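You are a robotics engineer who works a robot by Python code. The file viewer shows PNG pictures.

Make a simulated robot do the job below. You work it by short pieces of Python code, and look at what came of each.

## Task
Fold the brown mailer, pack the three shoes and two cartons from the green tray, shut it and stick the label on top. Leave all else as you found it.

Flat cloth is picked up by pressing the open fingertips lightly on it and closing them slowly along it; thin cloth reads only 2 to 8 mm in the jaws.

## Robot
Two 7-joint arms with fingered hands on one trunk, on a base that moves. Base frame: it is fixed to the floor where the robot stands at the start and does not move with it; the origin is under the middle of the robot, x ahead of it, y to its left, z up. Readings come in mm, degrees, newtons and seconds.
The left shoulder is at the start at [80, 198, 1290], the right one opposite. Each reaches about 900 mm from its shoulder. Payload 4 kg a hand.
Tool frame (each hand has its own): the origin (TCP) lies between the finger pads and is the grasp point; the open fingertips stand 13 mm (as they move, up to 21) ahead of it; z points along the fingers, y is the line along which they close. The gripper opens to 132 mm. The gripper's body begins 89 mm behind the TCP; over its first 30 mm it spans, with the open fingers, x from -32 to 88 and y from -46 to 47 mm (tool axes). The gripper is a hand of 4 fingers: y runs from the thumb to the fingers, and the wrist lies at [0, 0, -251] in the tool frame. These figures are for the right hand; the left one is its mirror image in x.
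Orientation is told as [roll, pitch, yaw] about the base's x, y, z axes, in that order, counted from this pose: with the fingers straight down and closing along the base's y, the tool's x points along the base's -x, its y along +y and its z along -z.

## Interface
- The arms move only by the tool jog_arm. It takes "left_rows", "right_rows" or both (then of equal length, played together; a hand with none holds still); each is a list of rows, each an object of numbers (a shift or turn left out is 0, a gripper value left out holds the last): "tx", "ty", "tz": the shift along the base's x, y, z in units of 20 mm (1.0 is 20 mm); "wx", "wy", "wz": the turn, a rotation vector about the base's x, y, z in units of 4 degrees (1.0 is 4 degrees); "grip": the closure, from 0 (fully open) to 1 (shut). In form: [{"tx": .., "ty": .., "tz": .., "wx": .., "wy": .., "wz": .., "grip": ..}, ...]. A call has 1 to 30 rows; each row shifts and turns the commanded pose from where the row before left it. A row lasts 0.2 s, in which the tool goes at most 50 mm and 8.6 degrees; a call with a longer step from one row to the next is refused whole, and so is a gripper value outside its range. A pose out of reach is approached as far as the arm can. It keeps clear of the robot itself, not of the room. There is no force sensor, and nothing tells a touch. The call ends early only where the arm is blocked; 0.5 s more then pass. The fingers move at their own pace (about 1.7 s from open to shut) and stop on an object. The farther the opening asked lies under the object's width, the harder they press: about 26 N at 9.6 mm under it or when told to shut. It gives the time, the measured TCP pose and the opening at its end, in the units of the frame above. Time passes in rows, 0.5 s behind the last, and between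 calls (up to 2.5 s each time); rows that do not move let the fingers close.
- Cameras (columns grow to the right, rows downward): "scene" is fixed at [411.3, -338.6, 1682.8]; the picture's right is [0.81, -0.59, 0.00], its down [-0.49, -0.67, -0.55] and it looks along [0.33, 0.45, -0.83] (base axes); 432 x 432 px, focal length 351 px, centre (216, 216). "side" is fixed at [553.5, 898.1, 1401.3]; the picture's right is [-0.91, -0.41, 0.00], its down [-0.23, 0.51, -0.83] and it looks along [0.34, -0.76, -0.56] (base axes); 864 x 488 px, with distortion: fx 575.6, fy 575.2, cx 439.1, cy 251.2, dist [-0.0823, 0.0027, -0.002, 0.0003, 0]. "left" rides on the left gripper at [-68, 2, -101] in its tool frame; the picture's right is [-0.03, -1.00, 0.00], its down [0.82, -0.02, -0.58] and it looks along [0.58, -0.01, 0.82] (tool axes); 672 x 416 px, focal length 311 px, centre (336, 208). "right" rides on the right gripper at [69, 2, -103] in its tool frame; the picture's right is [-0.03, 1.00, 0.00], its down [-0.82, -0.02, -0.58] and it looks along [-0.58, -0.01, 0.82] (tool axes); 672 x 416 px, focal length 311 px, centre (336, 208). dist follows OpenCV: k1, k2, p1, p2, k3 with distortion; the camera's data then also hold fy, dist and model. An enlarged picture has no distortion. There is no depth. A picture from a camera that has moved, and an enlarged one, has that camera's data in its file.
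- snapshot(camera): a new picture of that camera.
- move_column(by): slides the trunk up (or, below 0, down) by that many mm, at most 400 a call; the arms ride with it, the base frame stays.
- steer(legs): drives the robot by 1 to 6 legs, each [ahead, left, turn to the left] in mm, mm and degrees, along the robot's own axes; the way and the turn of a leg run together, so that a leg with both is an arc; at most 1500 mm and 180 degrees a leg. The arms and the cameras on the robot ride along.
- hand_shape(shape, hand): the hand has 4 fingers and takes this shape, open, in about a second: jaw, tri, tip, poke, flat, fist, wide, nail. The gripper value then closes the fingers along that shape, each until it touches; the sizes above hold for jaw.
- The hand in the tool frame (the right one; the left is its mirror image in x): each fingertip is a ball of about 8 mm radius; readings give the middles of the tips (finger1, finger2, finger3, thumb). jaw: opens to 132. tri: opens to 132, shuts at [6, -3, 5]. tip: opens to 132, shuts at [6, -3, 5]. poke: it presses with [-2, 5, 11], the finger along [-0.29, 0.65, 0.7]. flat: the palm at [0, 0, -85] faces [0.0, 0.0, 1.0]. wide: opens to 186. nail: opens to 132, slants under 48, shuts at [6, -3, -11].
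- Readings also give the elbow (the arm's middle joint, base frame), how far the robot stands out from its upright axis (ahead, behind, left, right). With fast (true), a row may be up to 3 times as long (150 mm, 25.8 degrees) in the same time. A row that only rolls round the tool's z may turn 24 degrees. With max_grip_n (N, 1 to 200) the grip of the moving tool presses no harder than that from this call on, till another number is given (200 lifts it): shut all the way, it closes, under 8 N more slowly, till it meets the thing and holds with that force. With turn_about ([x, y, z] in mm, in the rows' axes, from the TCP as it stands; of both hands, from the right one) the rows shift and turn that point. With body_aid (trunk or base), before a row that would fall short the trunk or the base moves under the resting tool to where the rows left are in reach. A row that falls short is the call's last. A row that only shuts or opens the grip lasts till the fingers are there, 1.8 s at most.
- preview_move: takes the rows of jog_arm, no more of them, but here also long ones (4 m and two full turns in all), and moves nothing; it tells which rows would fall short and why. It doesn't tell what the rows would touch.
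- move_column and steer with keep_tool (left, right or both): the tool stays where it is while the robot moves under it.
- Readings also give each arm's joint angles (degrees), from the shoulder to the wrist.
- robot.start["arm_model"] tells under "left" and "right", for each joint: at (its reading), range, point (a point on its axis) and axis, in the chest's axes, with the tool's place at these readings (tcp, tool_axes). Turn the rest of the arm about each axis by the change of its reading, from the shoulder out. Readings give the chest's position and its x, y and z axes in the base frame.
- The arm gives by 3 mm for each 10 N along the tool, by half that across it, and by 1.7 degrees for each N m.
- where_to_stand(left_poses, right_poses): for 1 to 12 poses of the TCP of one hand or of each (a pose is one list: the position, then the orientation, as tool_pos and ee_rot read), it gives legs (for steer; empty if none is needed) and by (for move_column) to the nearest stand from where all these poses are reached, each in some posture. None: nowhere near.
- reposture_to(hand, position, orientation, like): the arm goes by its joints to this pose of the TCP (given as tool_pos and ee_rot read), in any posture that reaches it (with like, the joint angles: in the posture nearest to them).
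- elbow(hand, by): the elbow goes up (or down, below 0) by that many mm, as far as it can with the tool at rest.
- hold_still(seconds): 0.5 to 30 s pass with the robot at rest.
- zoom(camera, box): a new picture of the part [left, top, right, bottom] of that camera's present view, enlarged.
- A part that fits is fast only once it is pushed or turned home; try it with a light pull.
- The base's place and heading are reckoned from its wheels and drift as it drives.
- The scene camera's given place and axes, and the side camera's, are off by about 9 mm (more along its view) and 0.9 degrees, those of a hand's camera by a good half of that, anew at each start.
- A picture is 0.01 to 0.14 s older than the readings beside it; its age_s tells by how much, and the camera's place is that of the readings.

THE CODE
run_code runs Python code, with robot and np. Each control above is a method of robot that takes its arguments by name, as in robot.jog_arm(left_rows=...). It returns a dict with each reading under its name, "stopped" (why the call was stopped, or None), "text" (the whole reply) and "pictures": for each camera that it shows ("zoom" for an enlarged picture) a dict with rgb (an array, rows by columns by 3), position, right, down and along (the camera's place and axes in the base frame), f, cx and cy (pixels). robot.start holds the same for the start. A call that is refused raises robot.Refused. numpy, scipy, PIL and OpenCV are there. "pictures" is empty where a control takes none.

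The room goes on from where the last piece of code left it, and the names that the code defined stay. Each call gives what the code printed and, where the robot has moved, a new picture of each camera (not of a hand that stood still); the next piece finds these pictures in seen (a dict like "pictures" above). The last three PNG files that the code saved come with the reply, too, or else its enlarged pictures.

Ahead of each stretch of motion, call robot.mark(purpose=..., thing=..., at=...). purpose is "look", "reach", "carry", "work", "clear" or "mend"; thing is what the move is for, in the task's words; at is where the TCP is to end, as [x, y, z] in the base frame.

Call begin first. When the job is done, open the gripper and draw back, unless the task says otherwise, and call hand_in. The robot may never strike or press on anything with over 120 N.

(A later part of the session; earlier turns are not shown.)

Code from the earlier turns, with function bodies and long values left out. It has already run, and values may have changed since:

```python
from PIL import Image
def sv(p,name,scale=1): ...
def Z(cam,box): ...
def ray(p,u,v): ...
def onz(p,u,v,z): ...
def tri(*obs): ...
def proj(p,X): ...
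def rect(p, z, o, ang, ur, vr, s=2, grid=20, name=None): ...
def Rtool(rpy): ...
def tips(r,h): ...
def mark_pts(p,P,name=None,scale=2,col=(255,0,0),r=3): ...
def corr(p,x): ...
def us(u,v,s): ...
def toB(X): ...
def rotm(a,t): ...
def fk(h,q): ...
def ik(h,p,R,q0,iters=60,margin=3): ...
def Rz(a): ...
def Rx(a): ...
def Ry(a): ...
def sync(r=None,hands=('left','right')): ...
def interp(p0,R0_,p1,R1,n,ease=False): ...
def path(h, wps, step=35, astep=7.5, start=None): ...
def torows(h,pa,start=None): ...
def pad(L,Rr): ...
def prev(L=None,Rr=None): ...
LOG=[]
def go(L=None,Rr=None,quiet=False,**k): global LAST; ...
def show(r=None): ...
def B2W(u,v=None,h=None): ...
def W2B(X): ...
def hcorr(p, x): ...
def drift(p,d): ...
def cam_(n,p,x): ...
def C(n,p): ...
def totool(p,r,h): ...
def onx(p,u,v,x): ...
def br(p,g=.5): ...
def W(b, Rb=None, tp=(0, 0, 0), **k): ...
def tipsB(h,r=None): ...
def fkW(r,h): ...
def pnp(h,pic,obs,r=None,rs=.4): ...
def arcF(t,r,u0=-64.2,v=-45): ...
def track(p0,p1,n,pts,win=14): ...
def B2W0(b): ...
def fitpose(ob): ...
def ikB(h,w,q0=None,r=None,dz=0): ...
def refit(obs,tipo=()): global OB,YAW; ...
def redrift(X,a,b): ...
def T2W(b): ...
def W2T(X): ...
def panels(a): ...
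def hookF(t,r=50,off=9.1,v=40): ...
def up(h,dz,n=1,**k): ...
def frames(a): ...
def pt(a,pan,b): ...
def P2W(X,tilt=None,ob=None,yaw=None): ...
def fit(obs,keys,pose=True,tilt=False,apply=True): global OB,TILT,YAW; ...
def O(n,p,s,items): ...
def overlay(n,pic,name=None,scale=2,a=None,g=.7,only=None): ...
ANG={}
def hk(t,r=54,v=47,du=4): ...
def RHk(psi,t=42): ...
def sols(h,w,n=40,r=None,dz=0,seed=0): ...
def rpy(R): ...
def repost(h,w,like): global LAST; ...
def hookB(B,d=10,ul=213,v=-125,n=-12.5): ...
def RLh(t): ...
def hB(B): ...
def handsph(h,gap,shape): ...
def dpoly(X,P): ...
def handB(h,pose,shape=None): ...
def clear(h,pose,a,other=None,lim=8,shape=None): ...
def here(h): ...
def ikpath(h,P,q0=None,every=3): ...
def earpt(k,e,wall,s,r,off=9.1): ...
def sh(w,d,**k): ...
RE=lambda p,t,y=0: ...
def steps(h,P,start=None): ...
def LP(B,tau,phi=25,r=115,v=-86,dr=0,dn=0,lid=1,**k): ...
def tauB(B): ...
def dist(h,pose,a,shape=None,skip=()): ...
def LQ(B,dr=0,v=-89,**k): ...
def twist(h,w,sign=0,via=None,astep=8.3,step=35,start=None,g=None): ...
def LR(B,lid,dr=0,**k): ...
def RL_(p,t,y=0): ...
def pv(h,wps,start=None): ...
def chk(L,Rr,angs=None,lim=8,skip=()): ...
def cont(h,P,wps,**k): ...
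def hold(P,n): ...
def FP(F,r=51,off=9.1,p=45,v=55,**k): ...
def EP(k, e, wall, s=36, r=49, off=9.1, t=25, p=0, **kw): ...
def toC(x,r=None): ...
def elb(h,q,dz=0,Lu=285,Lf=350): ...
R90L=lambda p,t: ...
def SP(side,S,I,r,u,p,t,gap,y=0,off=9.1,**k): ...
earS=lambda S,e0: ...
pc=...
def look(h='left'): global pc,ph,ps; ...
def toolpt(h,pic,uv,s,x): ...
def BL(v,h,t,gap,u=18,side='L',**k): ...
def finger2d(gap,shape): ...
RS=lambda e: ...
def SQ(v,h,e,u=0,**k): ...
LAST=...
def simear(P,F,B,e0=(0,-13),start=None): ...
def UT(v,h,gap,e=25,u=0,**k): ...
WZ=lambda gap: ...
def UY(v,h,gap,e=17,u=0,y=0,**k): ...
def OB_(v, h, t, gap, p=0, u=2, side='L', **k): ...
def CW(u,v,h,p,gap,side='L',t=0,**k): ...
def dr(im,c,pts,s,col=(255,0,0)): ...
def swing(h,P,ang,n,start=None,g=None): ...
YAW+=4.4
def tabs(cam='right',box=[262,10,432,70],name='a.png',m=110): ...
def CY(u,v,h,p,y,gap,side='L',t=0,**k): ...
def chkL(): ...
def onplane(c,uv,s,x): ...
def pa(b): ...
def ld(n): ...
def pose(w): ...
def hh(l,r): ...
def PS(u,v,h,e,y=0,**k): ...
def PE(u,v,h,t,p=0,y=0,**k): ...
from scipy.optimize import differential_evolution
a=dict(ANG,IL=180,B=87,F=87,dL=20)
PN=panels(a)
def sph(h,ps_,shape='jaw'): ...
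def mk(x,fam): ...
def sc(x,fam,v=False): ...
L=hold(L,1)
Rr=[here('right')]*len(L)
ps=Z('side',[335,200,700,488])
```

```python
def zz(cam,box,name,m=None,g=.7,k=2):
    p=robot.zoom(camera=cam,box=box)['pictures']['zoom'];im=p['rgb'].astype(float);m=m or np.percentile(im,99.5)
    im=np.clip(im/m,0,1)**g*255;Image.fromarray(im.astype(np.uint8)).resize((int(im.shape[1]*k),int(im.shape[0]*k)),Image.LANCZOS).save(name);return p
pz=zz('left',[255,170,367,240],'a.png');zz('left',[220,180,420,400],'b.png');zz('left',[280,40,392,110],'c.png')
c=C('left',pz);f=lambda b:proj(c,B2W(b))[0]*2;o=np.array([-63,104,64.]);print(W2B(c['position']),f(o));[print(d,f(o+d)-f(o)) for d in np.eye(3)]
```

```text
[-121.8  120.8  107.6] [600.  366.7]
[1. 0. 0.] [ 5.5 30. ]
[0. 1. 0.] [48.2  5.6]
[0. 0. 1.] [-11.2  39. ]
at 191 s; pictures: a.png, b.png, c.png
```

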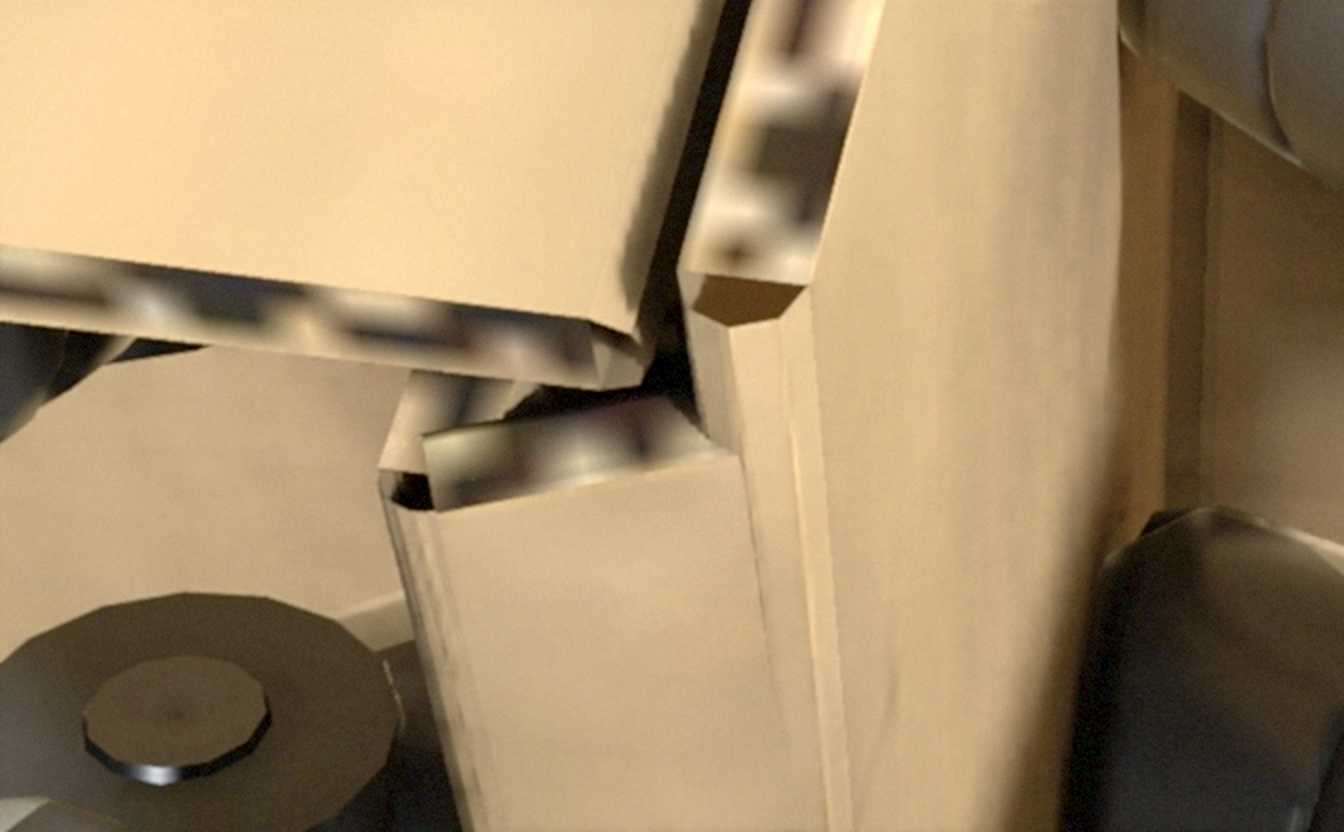

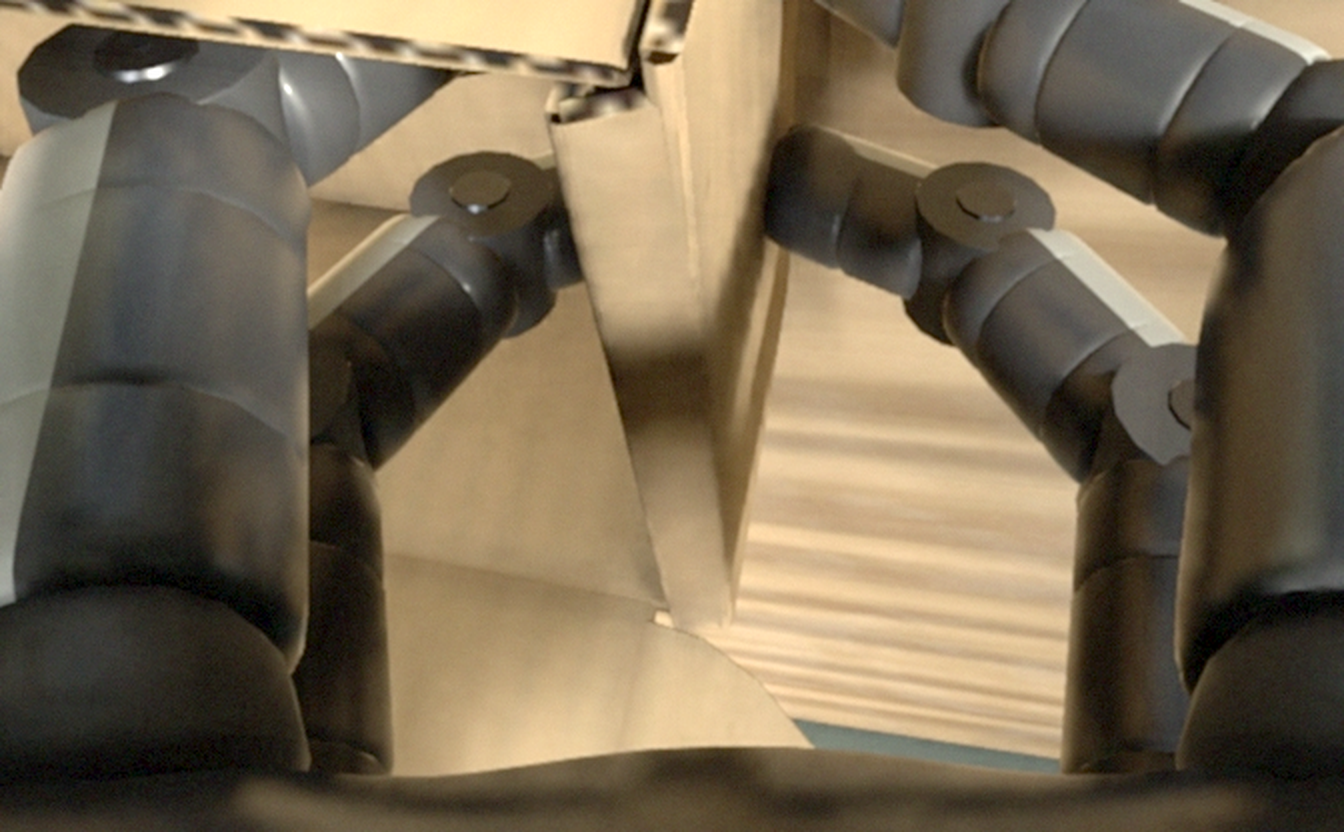

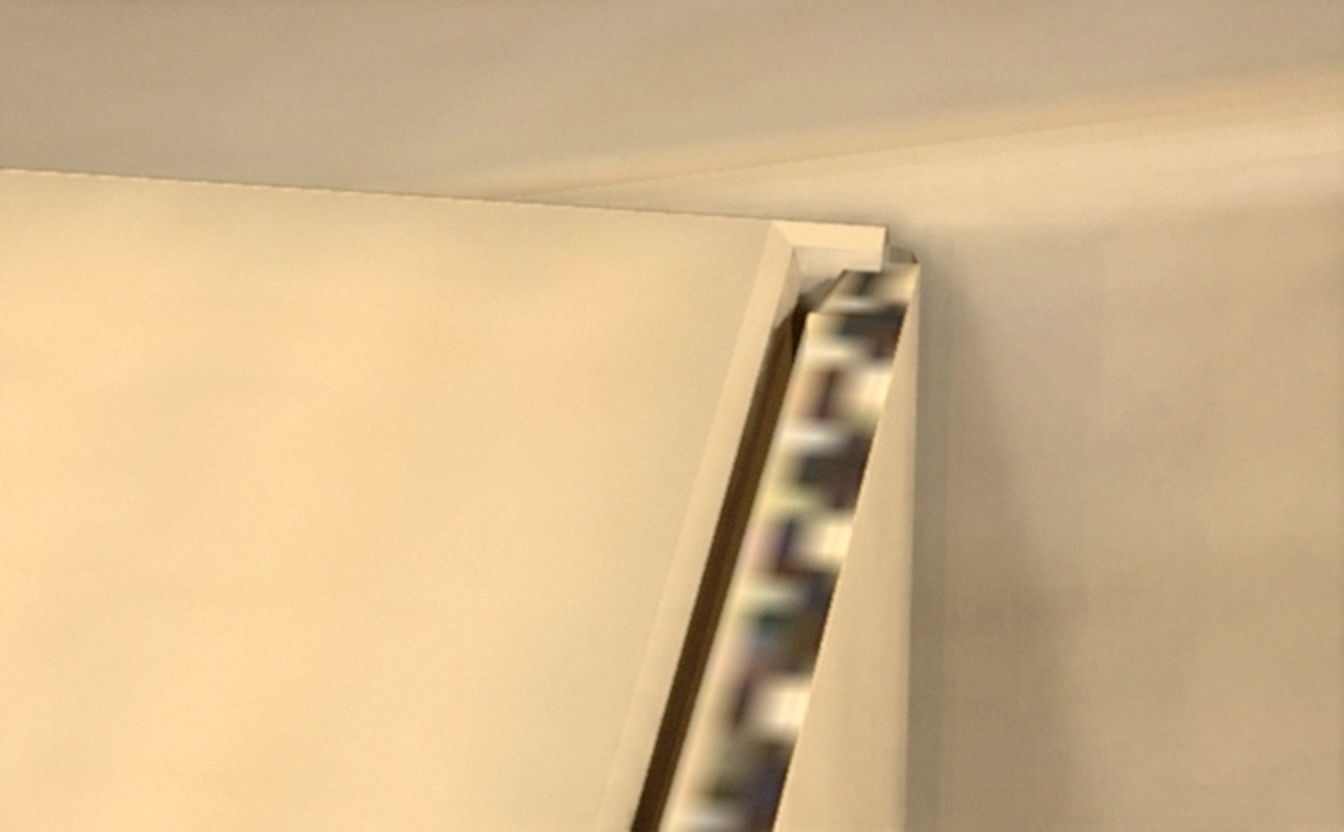

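```python
def PB(u,v,h,t=33,p=16,y=0,side='R',**k):
    # front ball of the shut jaw's pair that faces the far side wall, at (u,v,h); hand leaning t toward its own side
    return W((u,v,h),RE(p,t,y),(18,8,5),g=1.,**k) if side=='R' else W((u,v,h),RL_(p,t,y),(-18,8,5),g=1.,**k)
print(W2B(PB(19,100,75)['p']+PB(19,100,75)['R']@np.array([-18,8,5])),W2B(PB(19,100,75)['p']+PB(19,100,75)['R']@np.array([69,2,-103])))
Rr=path('right',[UY(-92,54,152,n=2),UY(-135,62,152,e=19,n=2),UY(-165,80,140,e=24,u=-8,n=1)])
w=PB(15,92,100)
T1=twist('right',w,via=B2W((-20,-60,140)),start=Rr[-1][:2],g=Rr[-1][2],astep=8.3,step=40)
n=len(T1);T1=[(p,R,min(1,Rr[-1][2]+(1-Rr[-1][2])*(i+1)/7)) for i,(p,R,g) in enumerate(T1)]
Rr=cont('right',Rr+T1,[PB(19,100,88,n=2)])
steps('right',Rr);ANG.update(B=88,F=88);chk(None,Rr,lim=8);print(ikpath('right',Rr));print([elb('right',q) for q in Rr[::3]]);prev(None,Rr)
```

```text
[ 53.6 100.   84.9] [-54.1  36.1 144.9]
right 21 rows, max step 41 mm (row 4), 7.7 deg (row 10)
0 ['R F:dip-c -2', 'R B:dip+c -1', 'R lid:dist+c 2', 'R eFR:dip-c -2', 'R eBR:dip+c -1', 'R dR:mid+c 1']
1 ['R F:dist-c 6', 'R B:dist+c 6', 'R eFR:dist-c 7', 'R eBR:dist+c 7', 'R dR:mid+c 5']
16 ['R HAND:ball+c/prox+o 21']
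17 ['R HAND:ball+c/prox+o 13']
18 ['R lid:ball-o 6', 'R T:box 2', 'R HAND:pip+c/palm 11']
19 ['R lid:ball-o 4', 'R T:box 0', 'R dL:ball+o 6', 'R HAND:pip+c/palm 11']
20 ['R lid:ball-o 3', 'R T:box -2', 'R dL:ball+o 3', 'R HAND:prox+c/palm 12']
[(0, [14, -22, 66, 31, 107, -109, 21], 0.0), (3, [21, -23, 70, 31, 108, -117, 25], 0.0), (6, [19, -39, 84, 48, 102, -119, 23], 0.0), (9, [8, -45, 85, 63, 89, -110, 11], 0.0), (12, [-5, -41, 82, 69, 74, -103, 0], 0.0), (15, [-17, -28, 76, 65, 59, -98, -12], 0.0), (18, [-27, -10, 65, 55, 45, -93, -28], 0.0), (20, [-27, -8, 63, 53, 44, -91, -29], 0.1)]
[[149, -215, -284], [144, -222, -285], [116, -210, -291], [109, -202, -292], [128, -194, -289], [162, -172, -280], [203, -136, -259]]
every row is in reach
right fingertips at the last pose, as now bent (base frame): [[761.0, 471.0, 941.0], [793.0, 457.0, 950.0], [765.0, 336.0, 874.0], [733.0, 349.0, 865.0]]
at 191 s; pictures: scene, side
```

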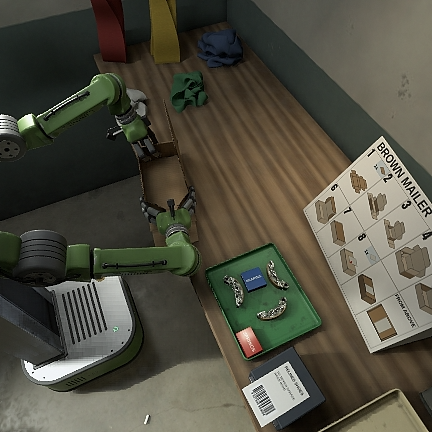

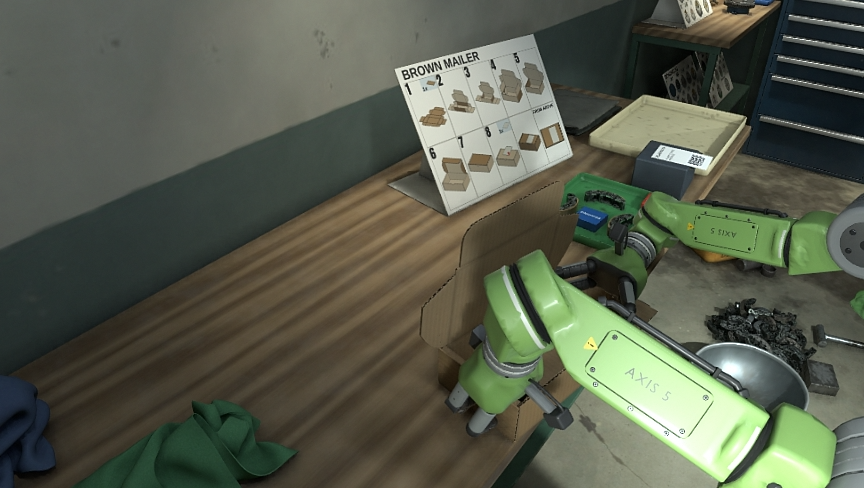

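```python
Rr=path('right',[UY(-88,52,156,n=2),UY(-135,58,156,e=19,n=2),UY(-167,78,144,e=24,u=-8,n=1)])
w=PB(16,84,100,t=35,p=19)
T1=twist('right',w,via=B2W((-20,-60,140)),start=Rr[-1][:2],g=Rr[-1][2],astep=8.3,step=40)
T1=[(p,R,min(1,Rr[-1][2]+(1-Rr[-1][2])*(i+1)/7)) for i,(p,R,g) in enumerate(T1)]
Rr=cont('right',Rr+T1,[PB(18,96,90,t=35,p=19,n=1)])
steps('right',Rr);chk(None,Rr,lim=6);print(hh(here('left'),pose(PB(18,100,74,t=35,p=19))))
robot.mark(purpose='reach',thing='top of the left side wall',at=Rr[-1][0].tolist())
r=go(None,Rr);look('right')
```

```text
right 20 rows, max step 43 mm (row 4), 7.9 deg (row 15)
0 ['R F:dip-c -2', 'R B:dip+c -0', 'R lid:dist+c 4', 'R eFR:dip-c -2', 'R eBR:dip+c -0', 'R dR:mid+c 1']
1 ['R dR:mid+c 5']
17 ['R HAND:ball+c/prox+o 16']
18 ['R lid:ball-o 5', 'R HAND:pip+c/palm 11']
19 ['R lid:ball-o 4', 'R T:box 5', 'R dL:ball+o 5', 'R HAND:pip+c/palm 8']
(np.float64(3.8), 'palm', 'prox+c')
STOPPED stopped in row 10 (right hand): the arm was blocked; the commanded pose is now the measured one
time: 194.1
left_tool_pos: [719.3, 438.1, 845.8]
left_ee_rot: [10.0, 18.9, 157.5]
left_finger_gap: 23.7
left_shape: jaw
left_fingertips: [[-18.5, 8.5, -1.0], [18.6, 6.9, -0.6], [18.5, -11.4, 0.7], [-19.3, -11.1, 2.0]]
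left_joint angles: [1.9, -29.8, 67.1, 69.1, 49.1, -109.4, -66.7]
left_elbow: [363.5, 564.3, 1028.0]
right_tool_pos: [626.9, 222.8, 934.2]
right_ee_rot: [37.4, 50.8, -73.7]
right_finger_gap: 80.5
right_shape: wide
right_fingertips: [[18.4, 72.9, 4.5], [-17.7, 31.5, 4.2], [-18.1, -33.8, 4.4], [18.4, -46.2, 4.6]]
right_joint angles: [15.8, -43.0, 82.9, 57.5, 97.8, -114.2, 17.9]
right_elbow: [250.0, 176.5, 1056.6]
right joints allow a turn about the tool's z of: [0.0, -210.0]
trunk travel left (down, up): [-696.0, 144.0]
robot x, y, heading: [197.3, 396.1, -12.1]
stands out: [536.0, 275.0, 275.0, 337.0]
chest position: [197.5, 396.1, 1285.3]
chest axes: [[0.9776, -0.2107, -0.0013], [0.2107, 0.9776, 0.0003], [0.0012, -0.0005, 1.0]]
stopped in row 10 (right hand): the arm was blocked; the commanded pose is now the measured one
[[  41.5 -106.1  154.4]
 [  18.2 -129.7  110.6]
 [ -41.3 -138.8   85.2]
 [ -67.2 -122.5  108.6]]
at 196 s; pictures: scene, right, side, a.png, b.png, c.png
```

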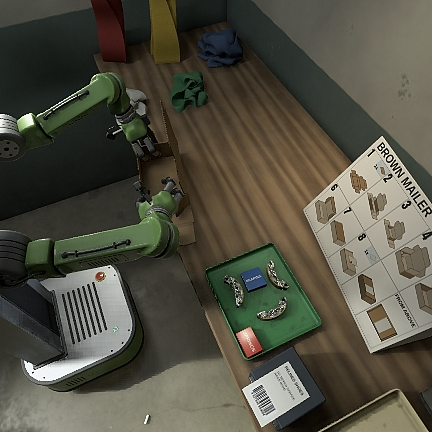

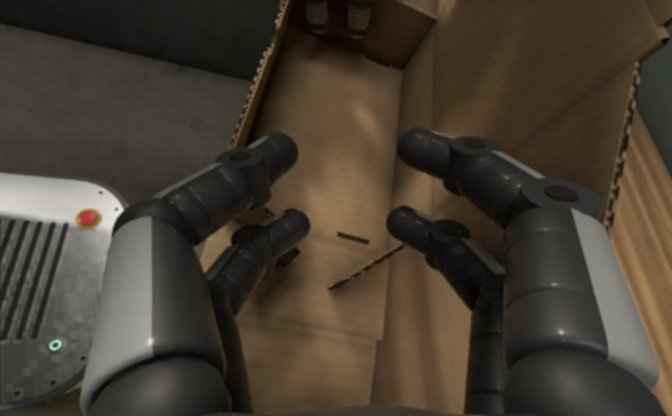

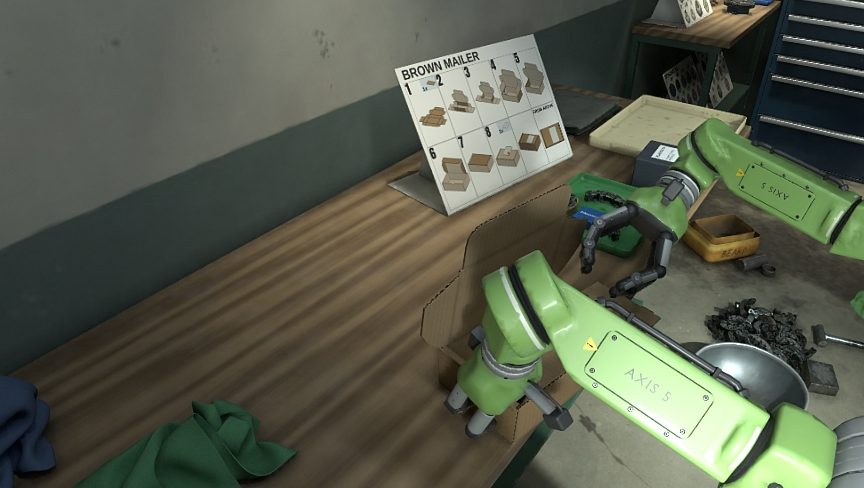

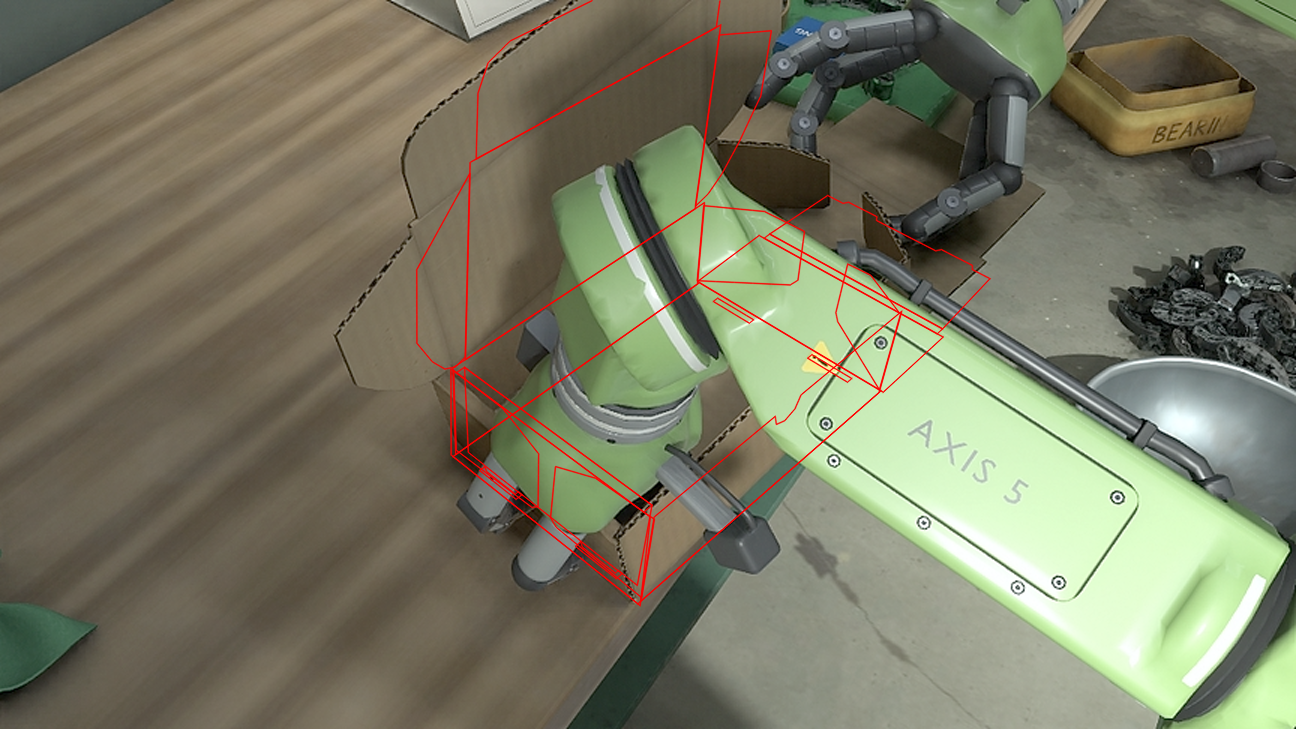

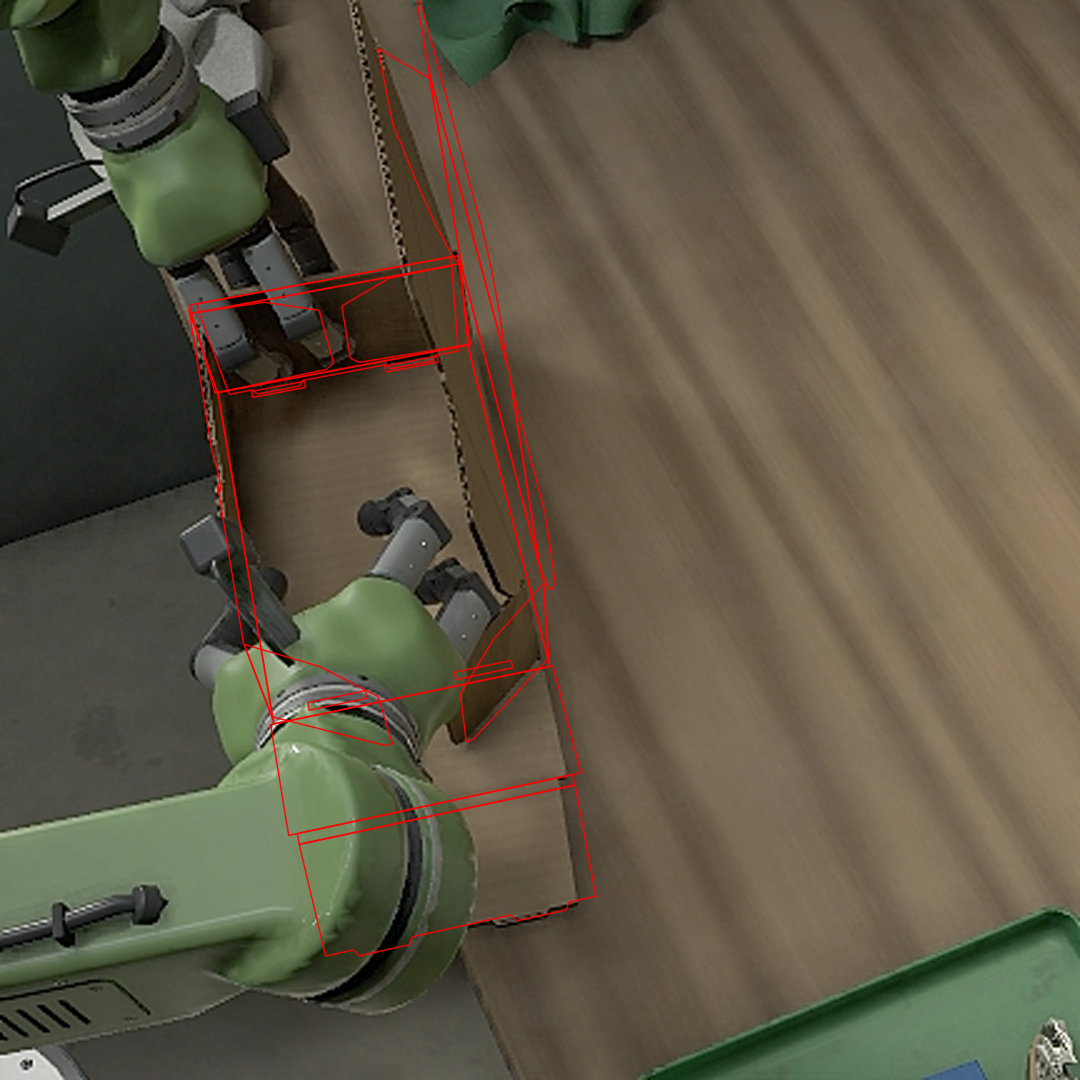

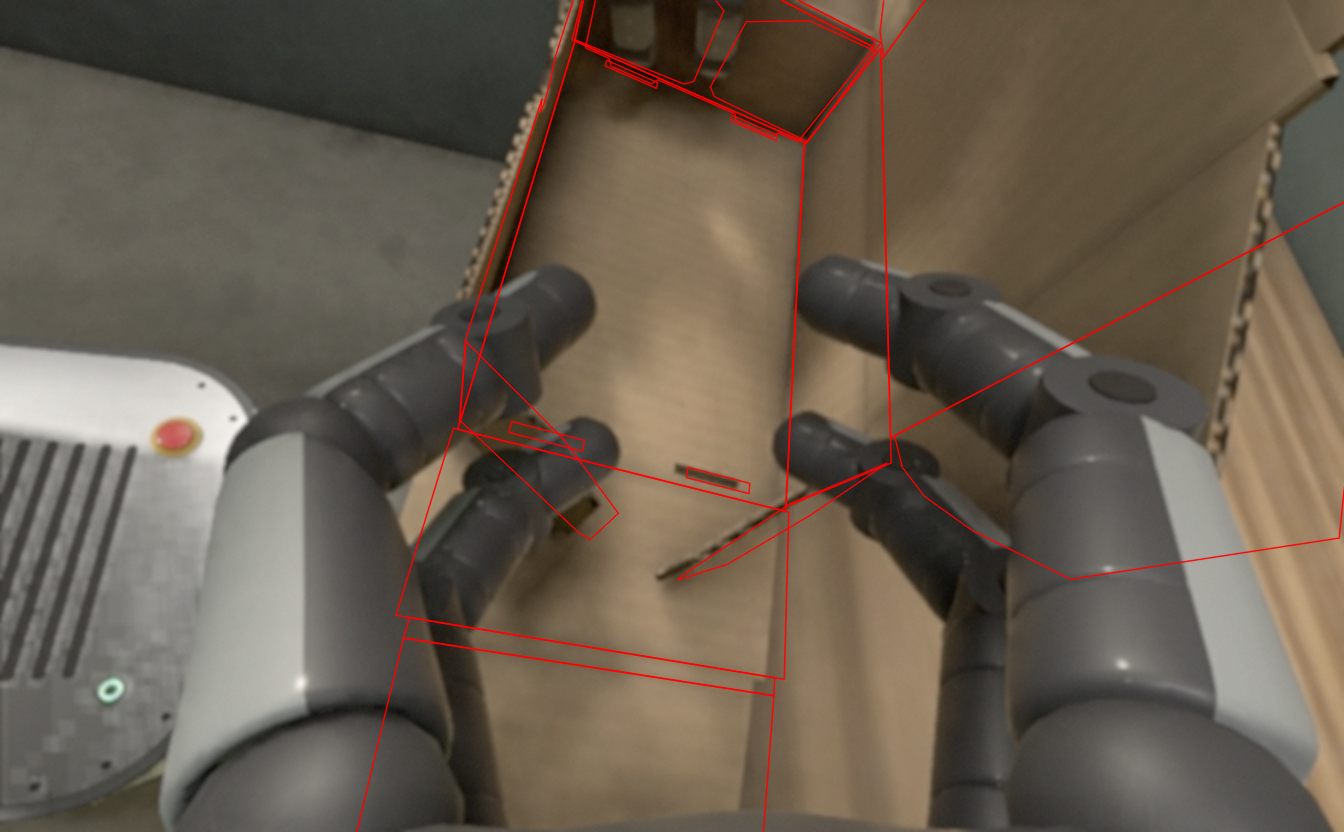

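```python
print([j['range'] for j in robot.start['arm_model']['right']['joints']] if 'joints' in robot.start['arm_model']['right'] else robot.start['arm_model']['right'])
print(toC(np.array(LAST['right_elbow'])),toC(np.array(LAST['left_elbow'])))
for i in (26,31,32):print(i,toC(np.array(LOG[i]['left_elbow'])) ,LOG[i]['left_joint angles'],LOG[i]['robot x, y, heading'])
zz('left',[200,20,480,400],'a.png',k=1.2);zz('side',[380,150,700,470],'b.png',k=1.6)
```

```text
{'at': [-39.8, -47.42, 93.53, 71.94, 105.84, 163.87, 55.63], 'range': [[-107.0, 107.0], [-66.0, 124.0], [-26.0, 95.0], [2.0, 147.0], [-164.0, 164.0], [-164.0, 164.0], [-172.0, 172.0]], 'point': [[78.6, -198.4, 100.1], [78.7, -198.4, 0.1], [-16.2, -277.4, -113.7], [96.1, -183.9, -204.0], [175.3, -117.9, -189.7], [315.9, -0.8, -91.9], [316.0, -0.7, -161.9]], 'axis': [[0.001, 0.0006, -1.0], [0.6402, -0.7682, 0.0001], [0.6402, -0.7682, 0.0001], [0.6402, -0.7682, 0.0001], [0.6775, 0.5646, 0.4713], [0.4893, 0.7152, -0.499], [0.001, 0.0009, -1.0]], 'slides': [False, False, False, False, False, False, False], 'tcp': [316.1, -0.5, -343.3], 'tool_axes': [[-1.0, 0.0001, -0.001], [0.0001, 1.0, 0.0009], [0.001, 0.0009, -1.0]]}
[  97.9 -203.7 -228.5] [ 127.2  199.3 -257.2]
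26 [  57.9  196.2 -258. ] [1.8, -44.8, 67.3, 97.5, 48.4, -129.3, -136.1] [197.4, 396.1, -12.0]
31 [ -23.7  191.5 -266. ] [4.0, -54.0, 53.4, 112.0, 51.6, -113.5, -147.0] [197.3, 396.1, -12.1]
32 [  30.6  192.7 -265.2] [5.7, -48.7, 64.1, 97.7, 64.9, -133.9, -133.3] [197.4, 396.1, -12.1]
at 196 s; pictures: a.png, b.png
```

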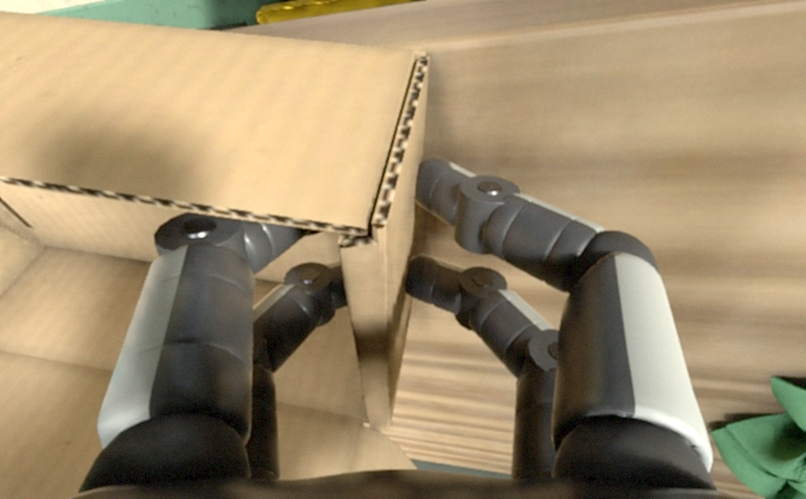

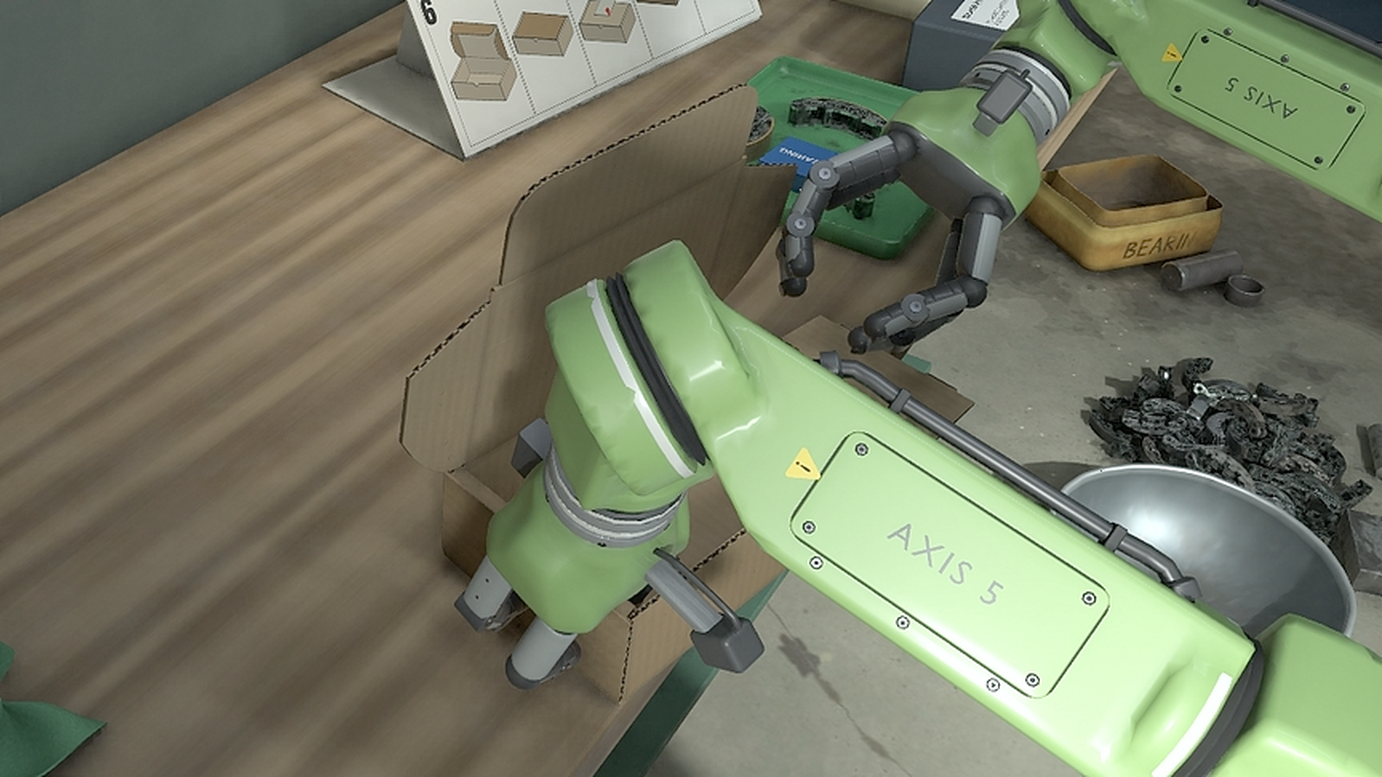

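```python
r=robot.zoom(camera='right',box=[0,0,672,416]);print({k:v for k,v in r.items() if k.startswith('right_') })
look('right')
w=PB(16,84,100,t=35,p=19)
for via in((-10,-40,115),(-5,-20,110),(-10,-10,105)):
    T1=twist('right',w,via=B2W(via),astep=8.3,step=40)
    print(via,len(T1),[(i,q[:4]) for i,q,e in ikpath('right',T1,every=2)])
```

```text
{}
[[  41.5 -106.1  154.4]
 [  18.2 -129.7  110.6]
 [ -41.3 -138.8   85.2]
 [ -67.2 -122.5  108.6]]
(-10, -40, 115) 11 [(0, [12, -44, 82, 62]), (2, [5, -43, 79, 68]), (4, [-4, -40, 76, 71]), (6, [-12, -34, 73, 71]), (8, [-19, -25, 69, 66]), (10, [-26, -13, 64, 60])]
(-5, -20, 110) 11 [(0, [11, -43, 81, 61]), (2, [2, -41, 78, 67]), (4, [-7, -37, 75, 69]), (6, [-14, -31, 72, 68]), (8, [-21, -23, 69, 64]), (10, [-26, -13, 64, 59])]
(-10, -10, 105) 11 [(0, [11, -43, 81, 62]), (2, [1, -42, 77, 67]), (4, [-9, -37, 74, 69]), (6, [-16, -31, 71, 68]), (8, [-22, -23, 68, 64]), (10, [-26, -13, 65, 59])]
at 196 s; pictures: a.png, b.png, c.png
```

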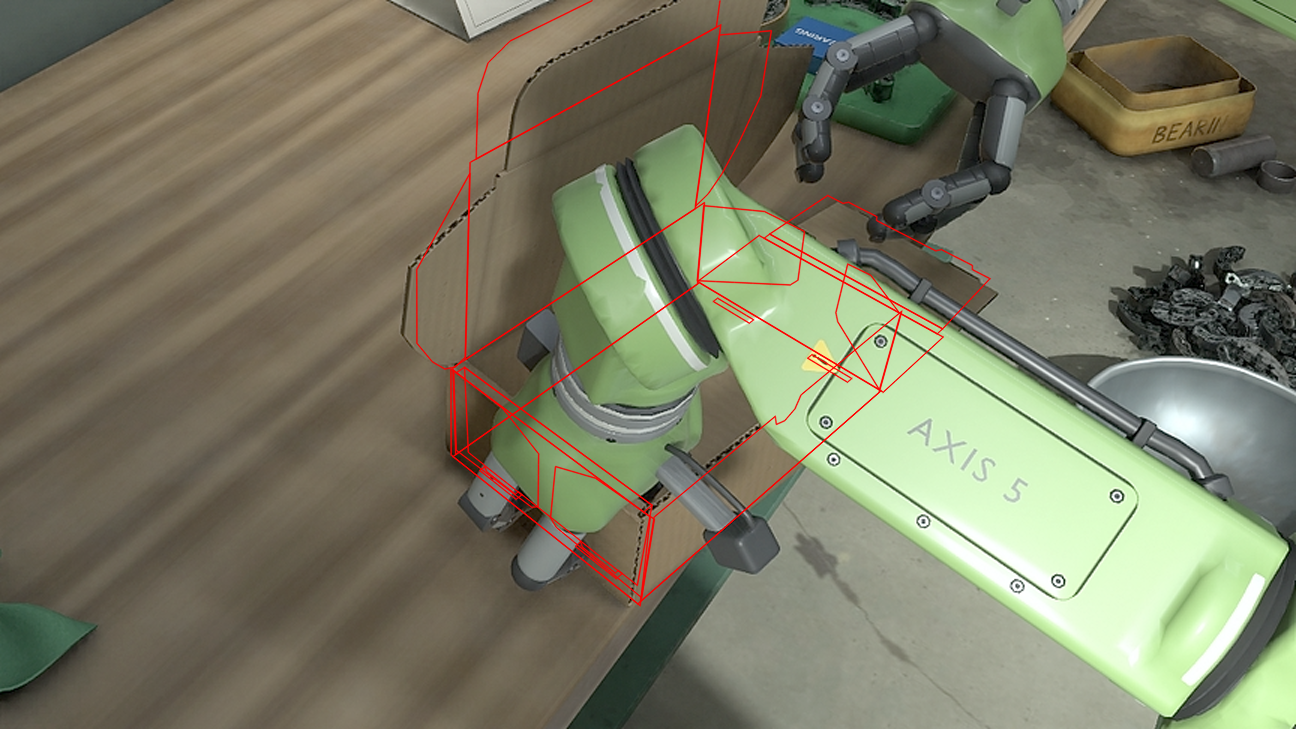

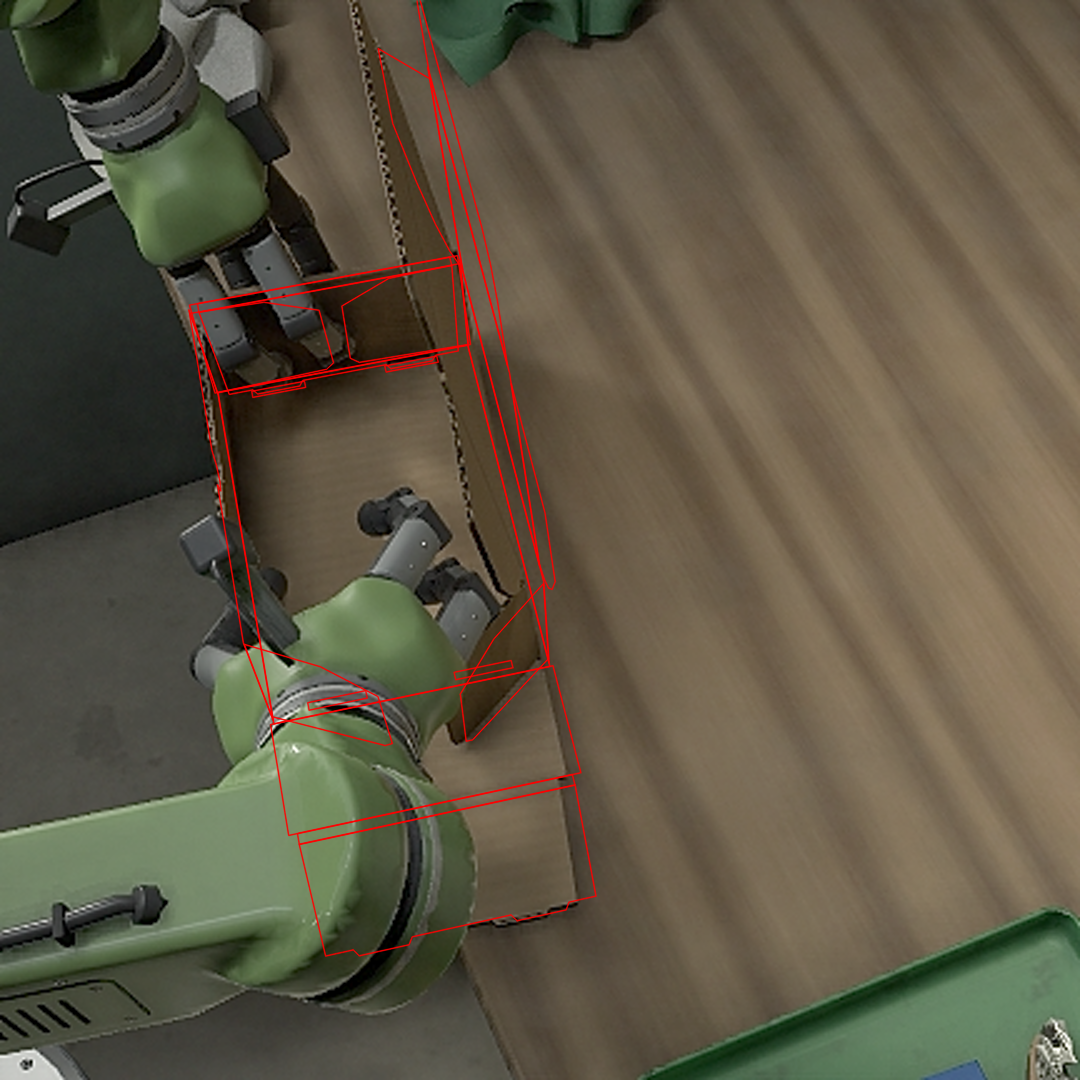

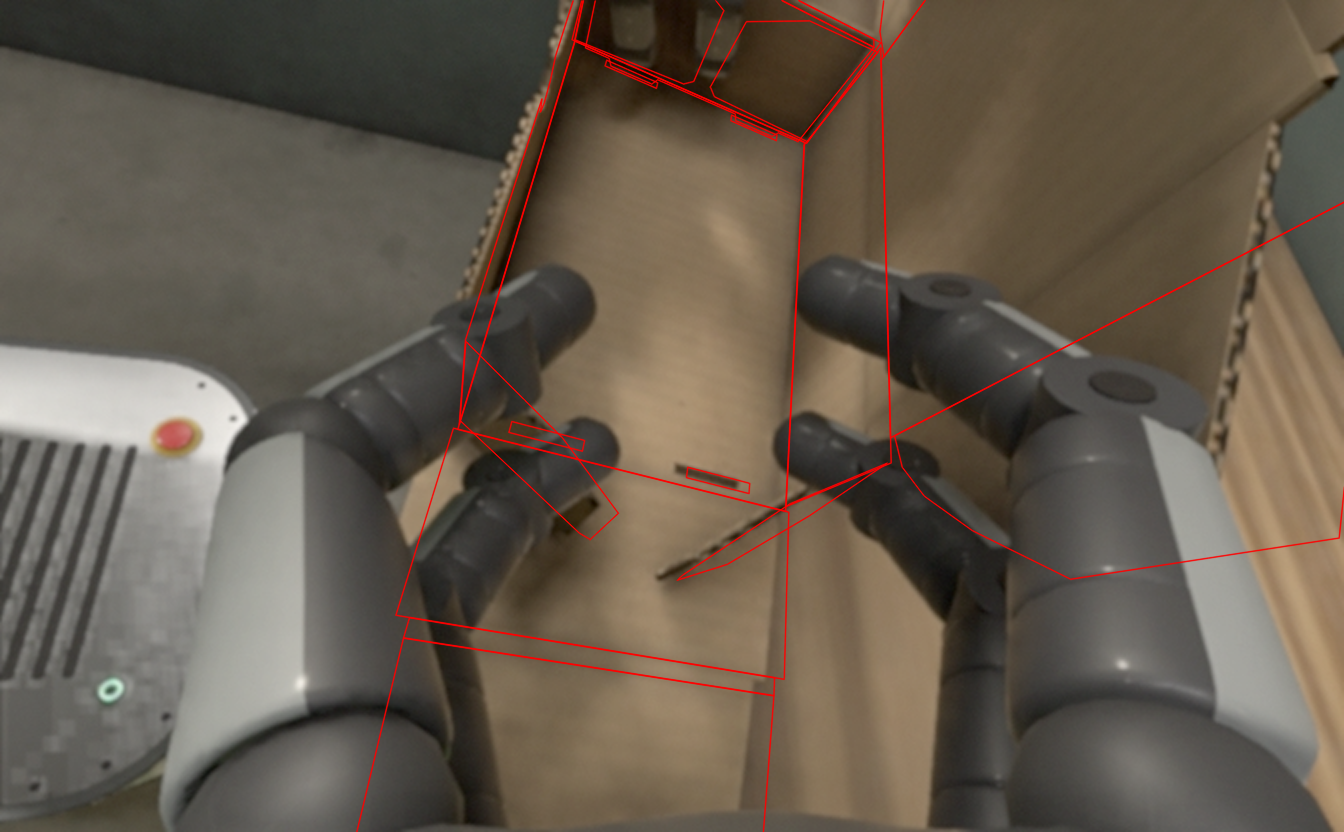

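```python
ob=O('side',ps,1.5,[('lid',(257.5,96),(497,175)),('SL',(-67.5,171),(640,515)),('SL',(-67.5,107),(631,603)),('SL',(67.5,171),(448,372)),('IR',(-60.2,-237.7),(997,294)),('IR',(60.2,-237.7),(829,197)),('dL',(231.7,150.2),(410,268)),('dL',(186,150.2),(404,333))])
ob+=O('scene',pc,2.5,[('IR',(60.2,-237.7),(577,903)),('SR',(67.5,-171),(570,777)),('eBR',(110.8,-166.3),(450,730)),('lid',(257.5,-96),(505,597))])
ANG.update(B=90,F=90);fit(ob,['lid','dL','eBR'])
look('right')
```

```text
T [48.2 24.5] yaw-T -12.1 tilt [ 0. -0. -0.] {'lid': 7.2, 'dL': 6.6, 'eBR': 45.9}
res [ 2.7  1.   0.6  5.2  6.5  6.5  0.6  1.7  1.3  0.4 12.3 88.8]
[[  44.7 -104.6  154.4]
 [  22.1 -129.   110.6]
 [ -37.  -140.    85.2]
 [ -63.4 -124.5  108.6]]
at 196 s; pictures: a.png, b.png, c.png
```

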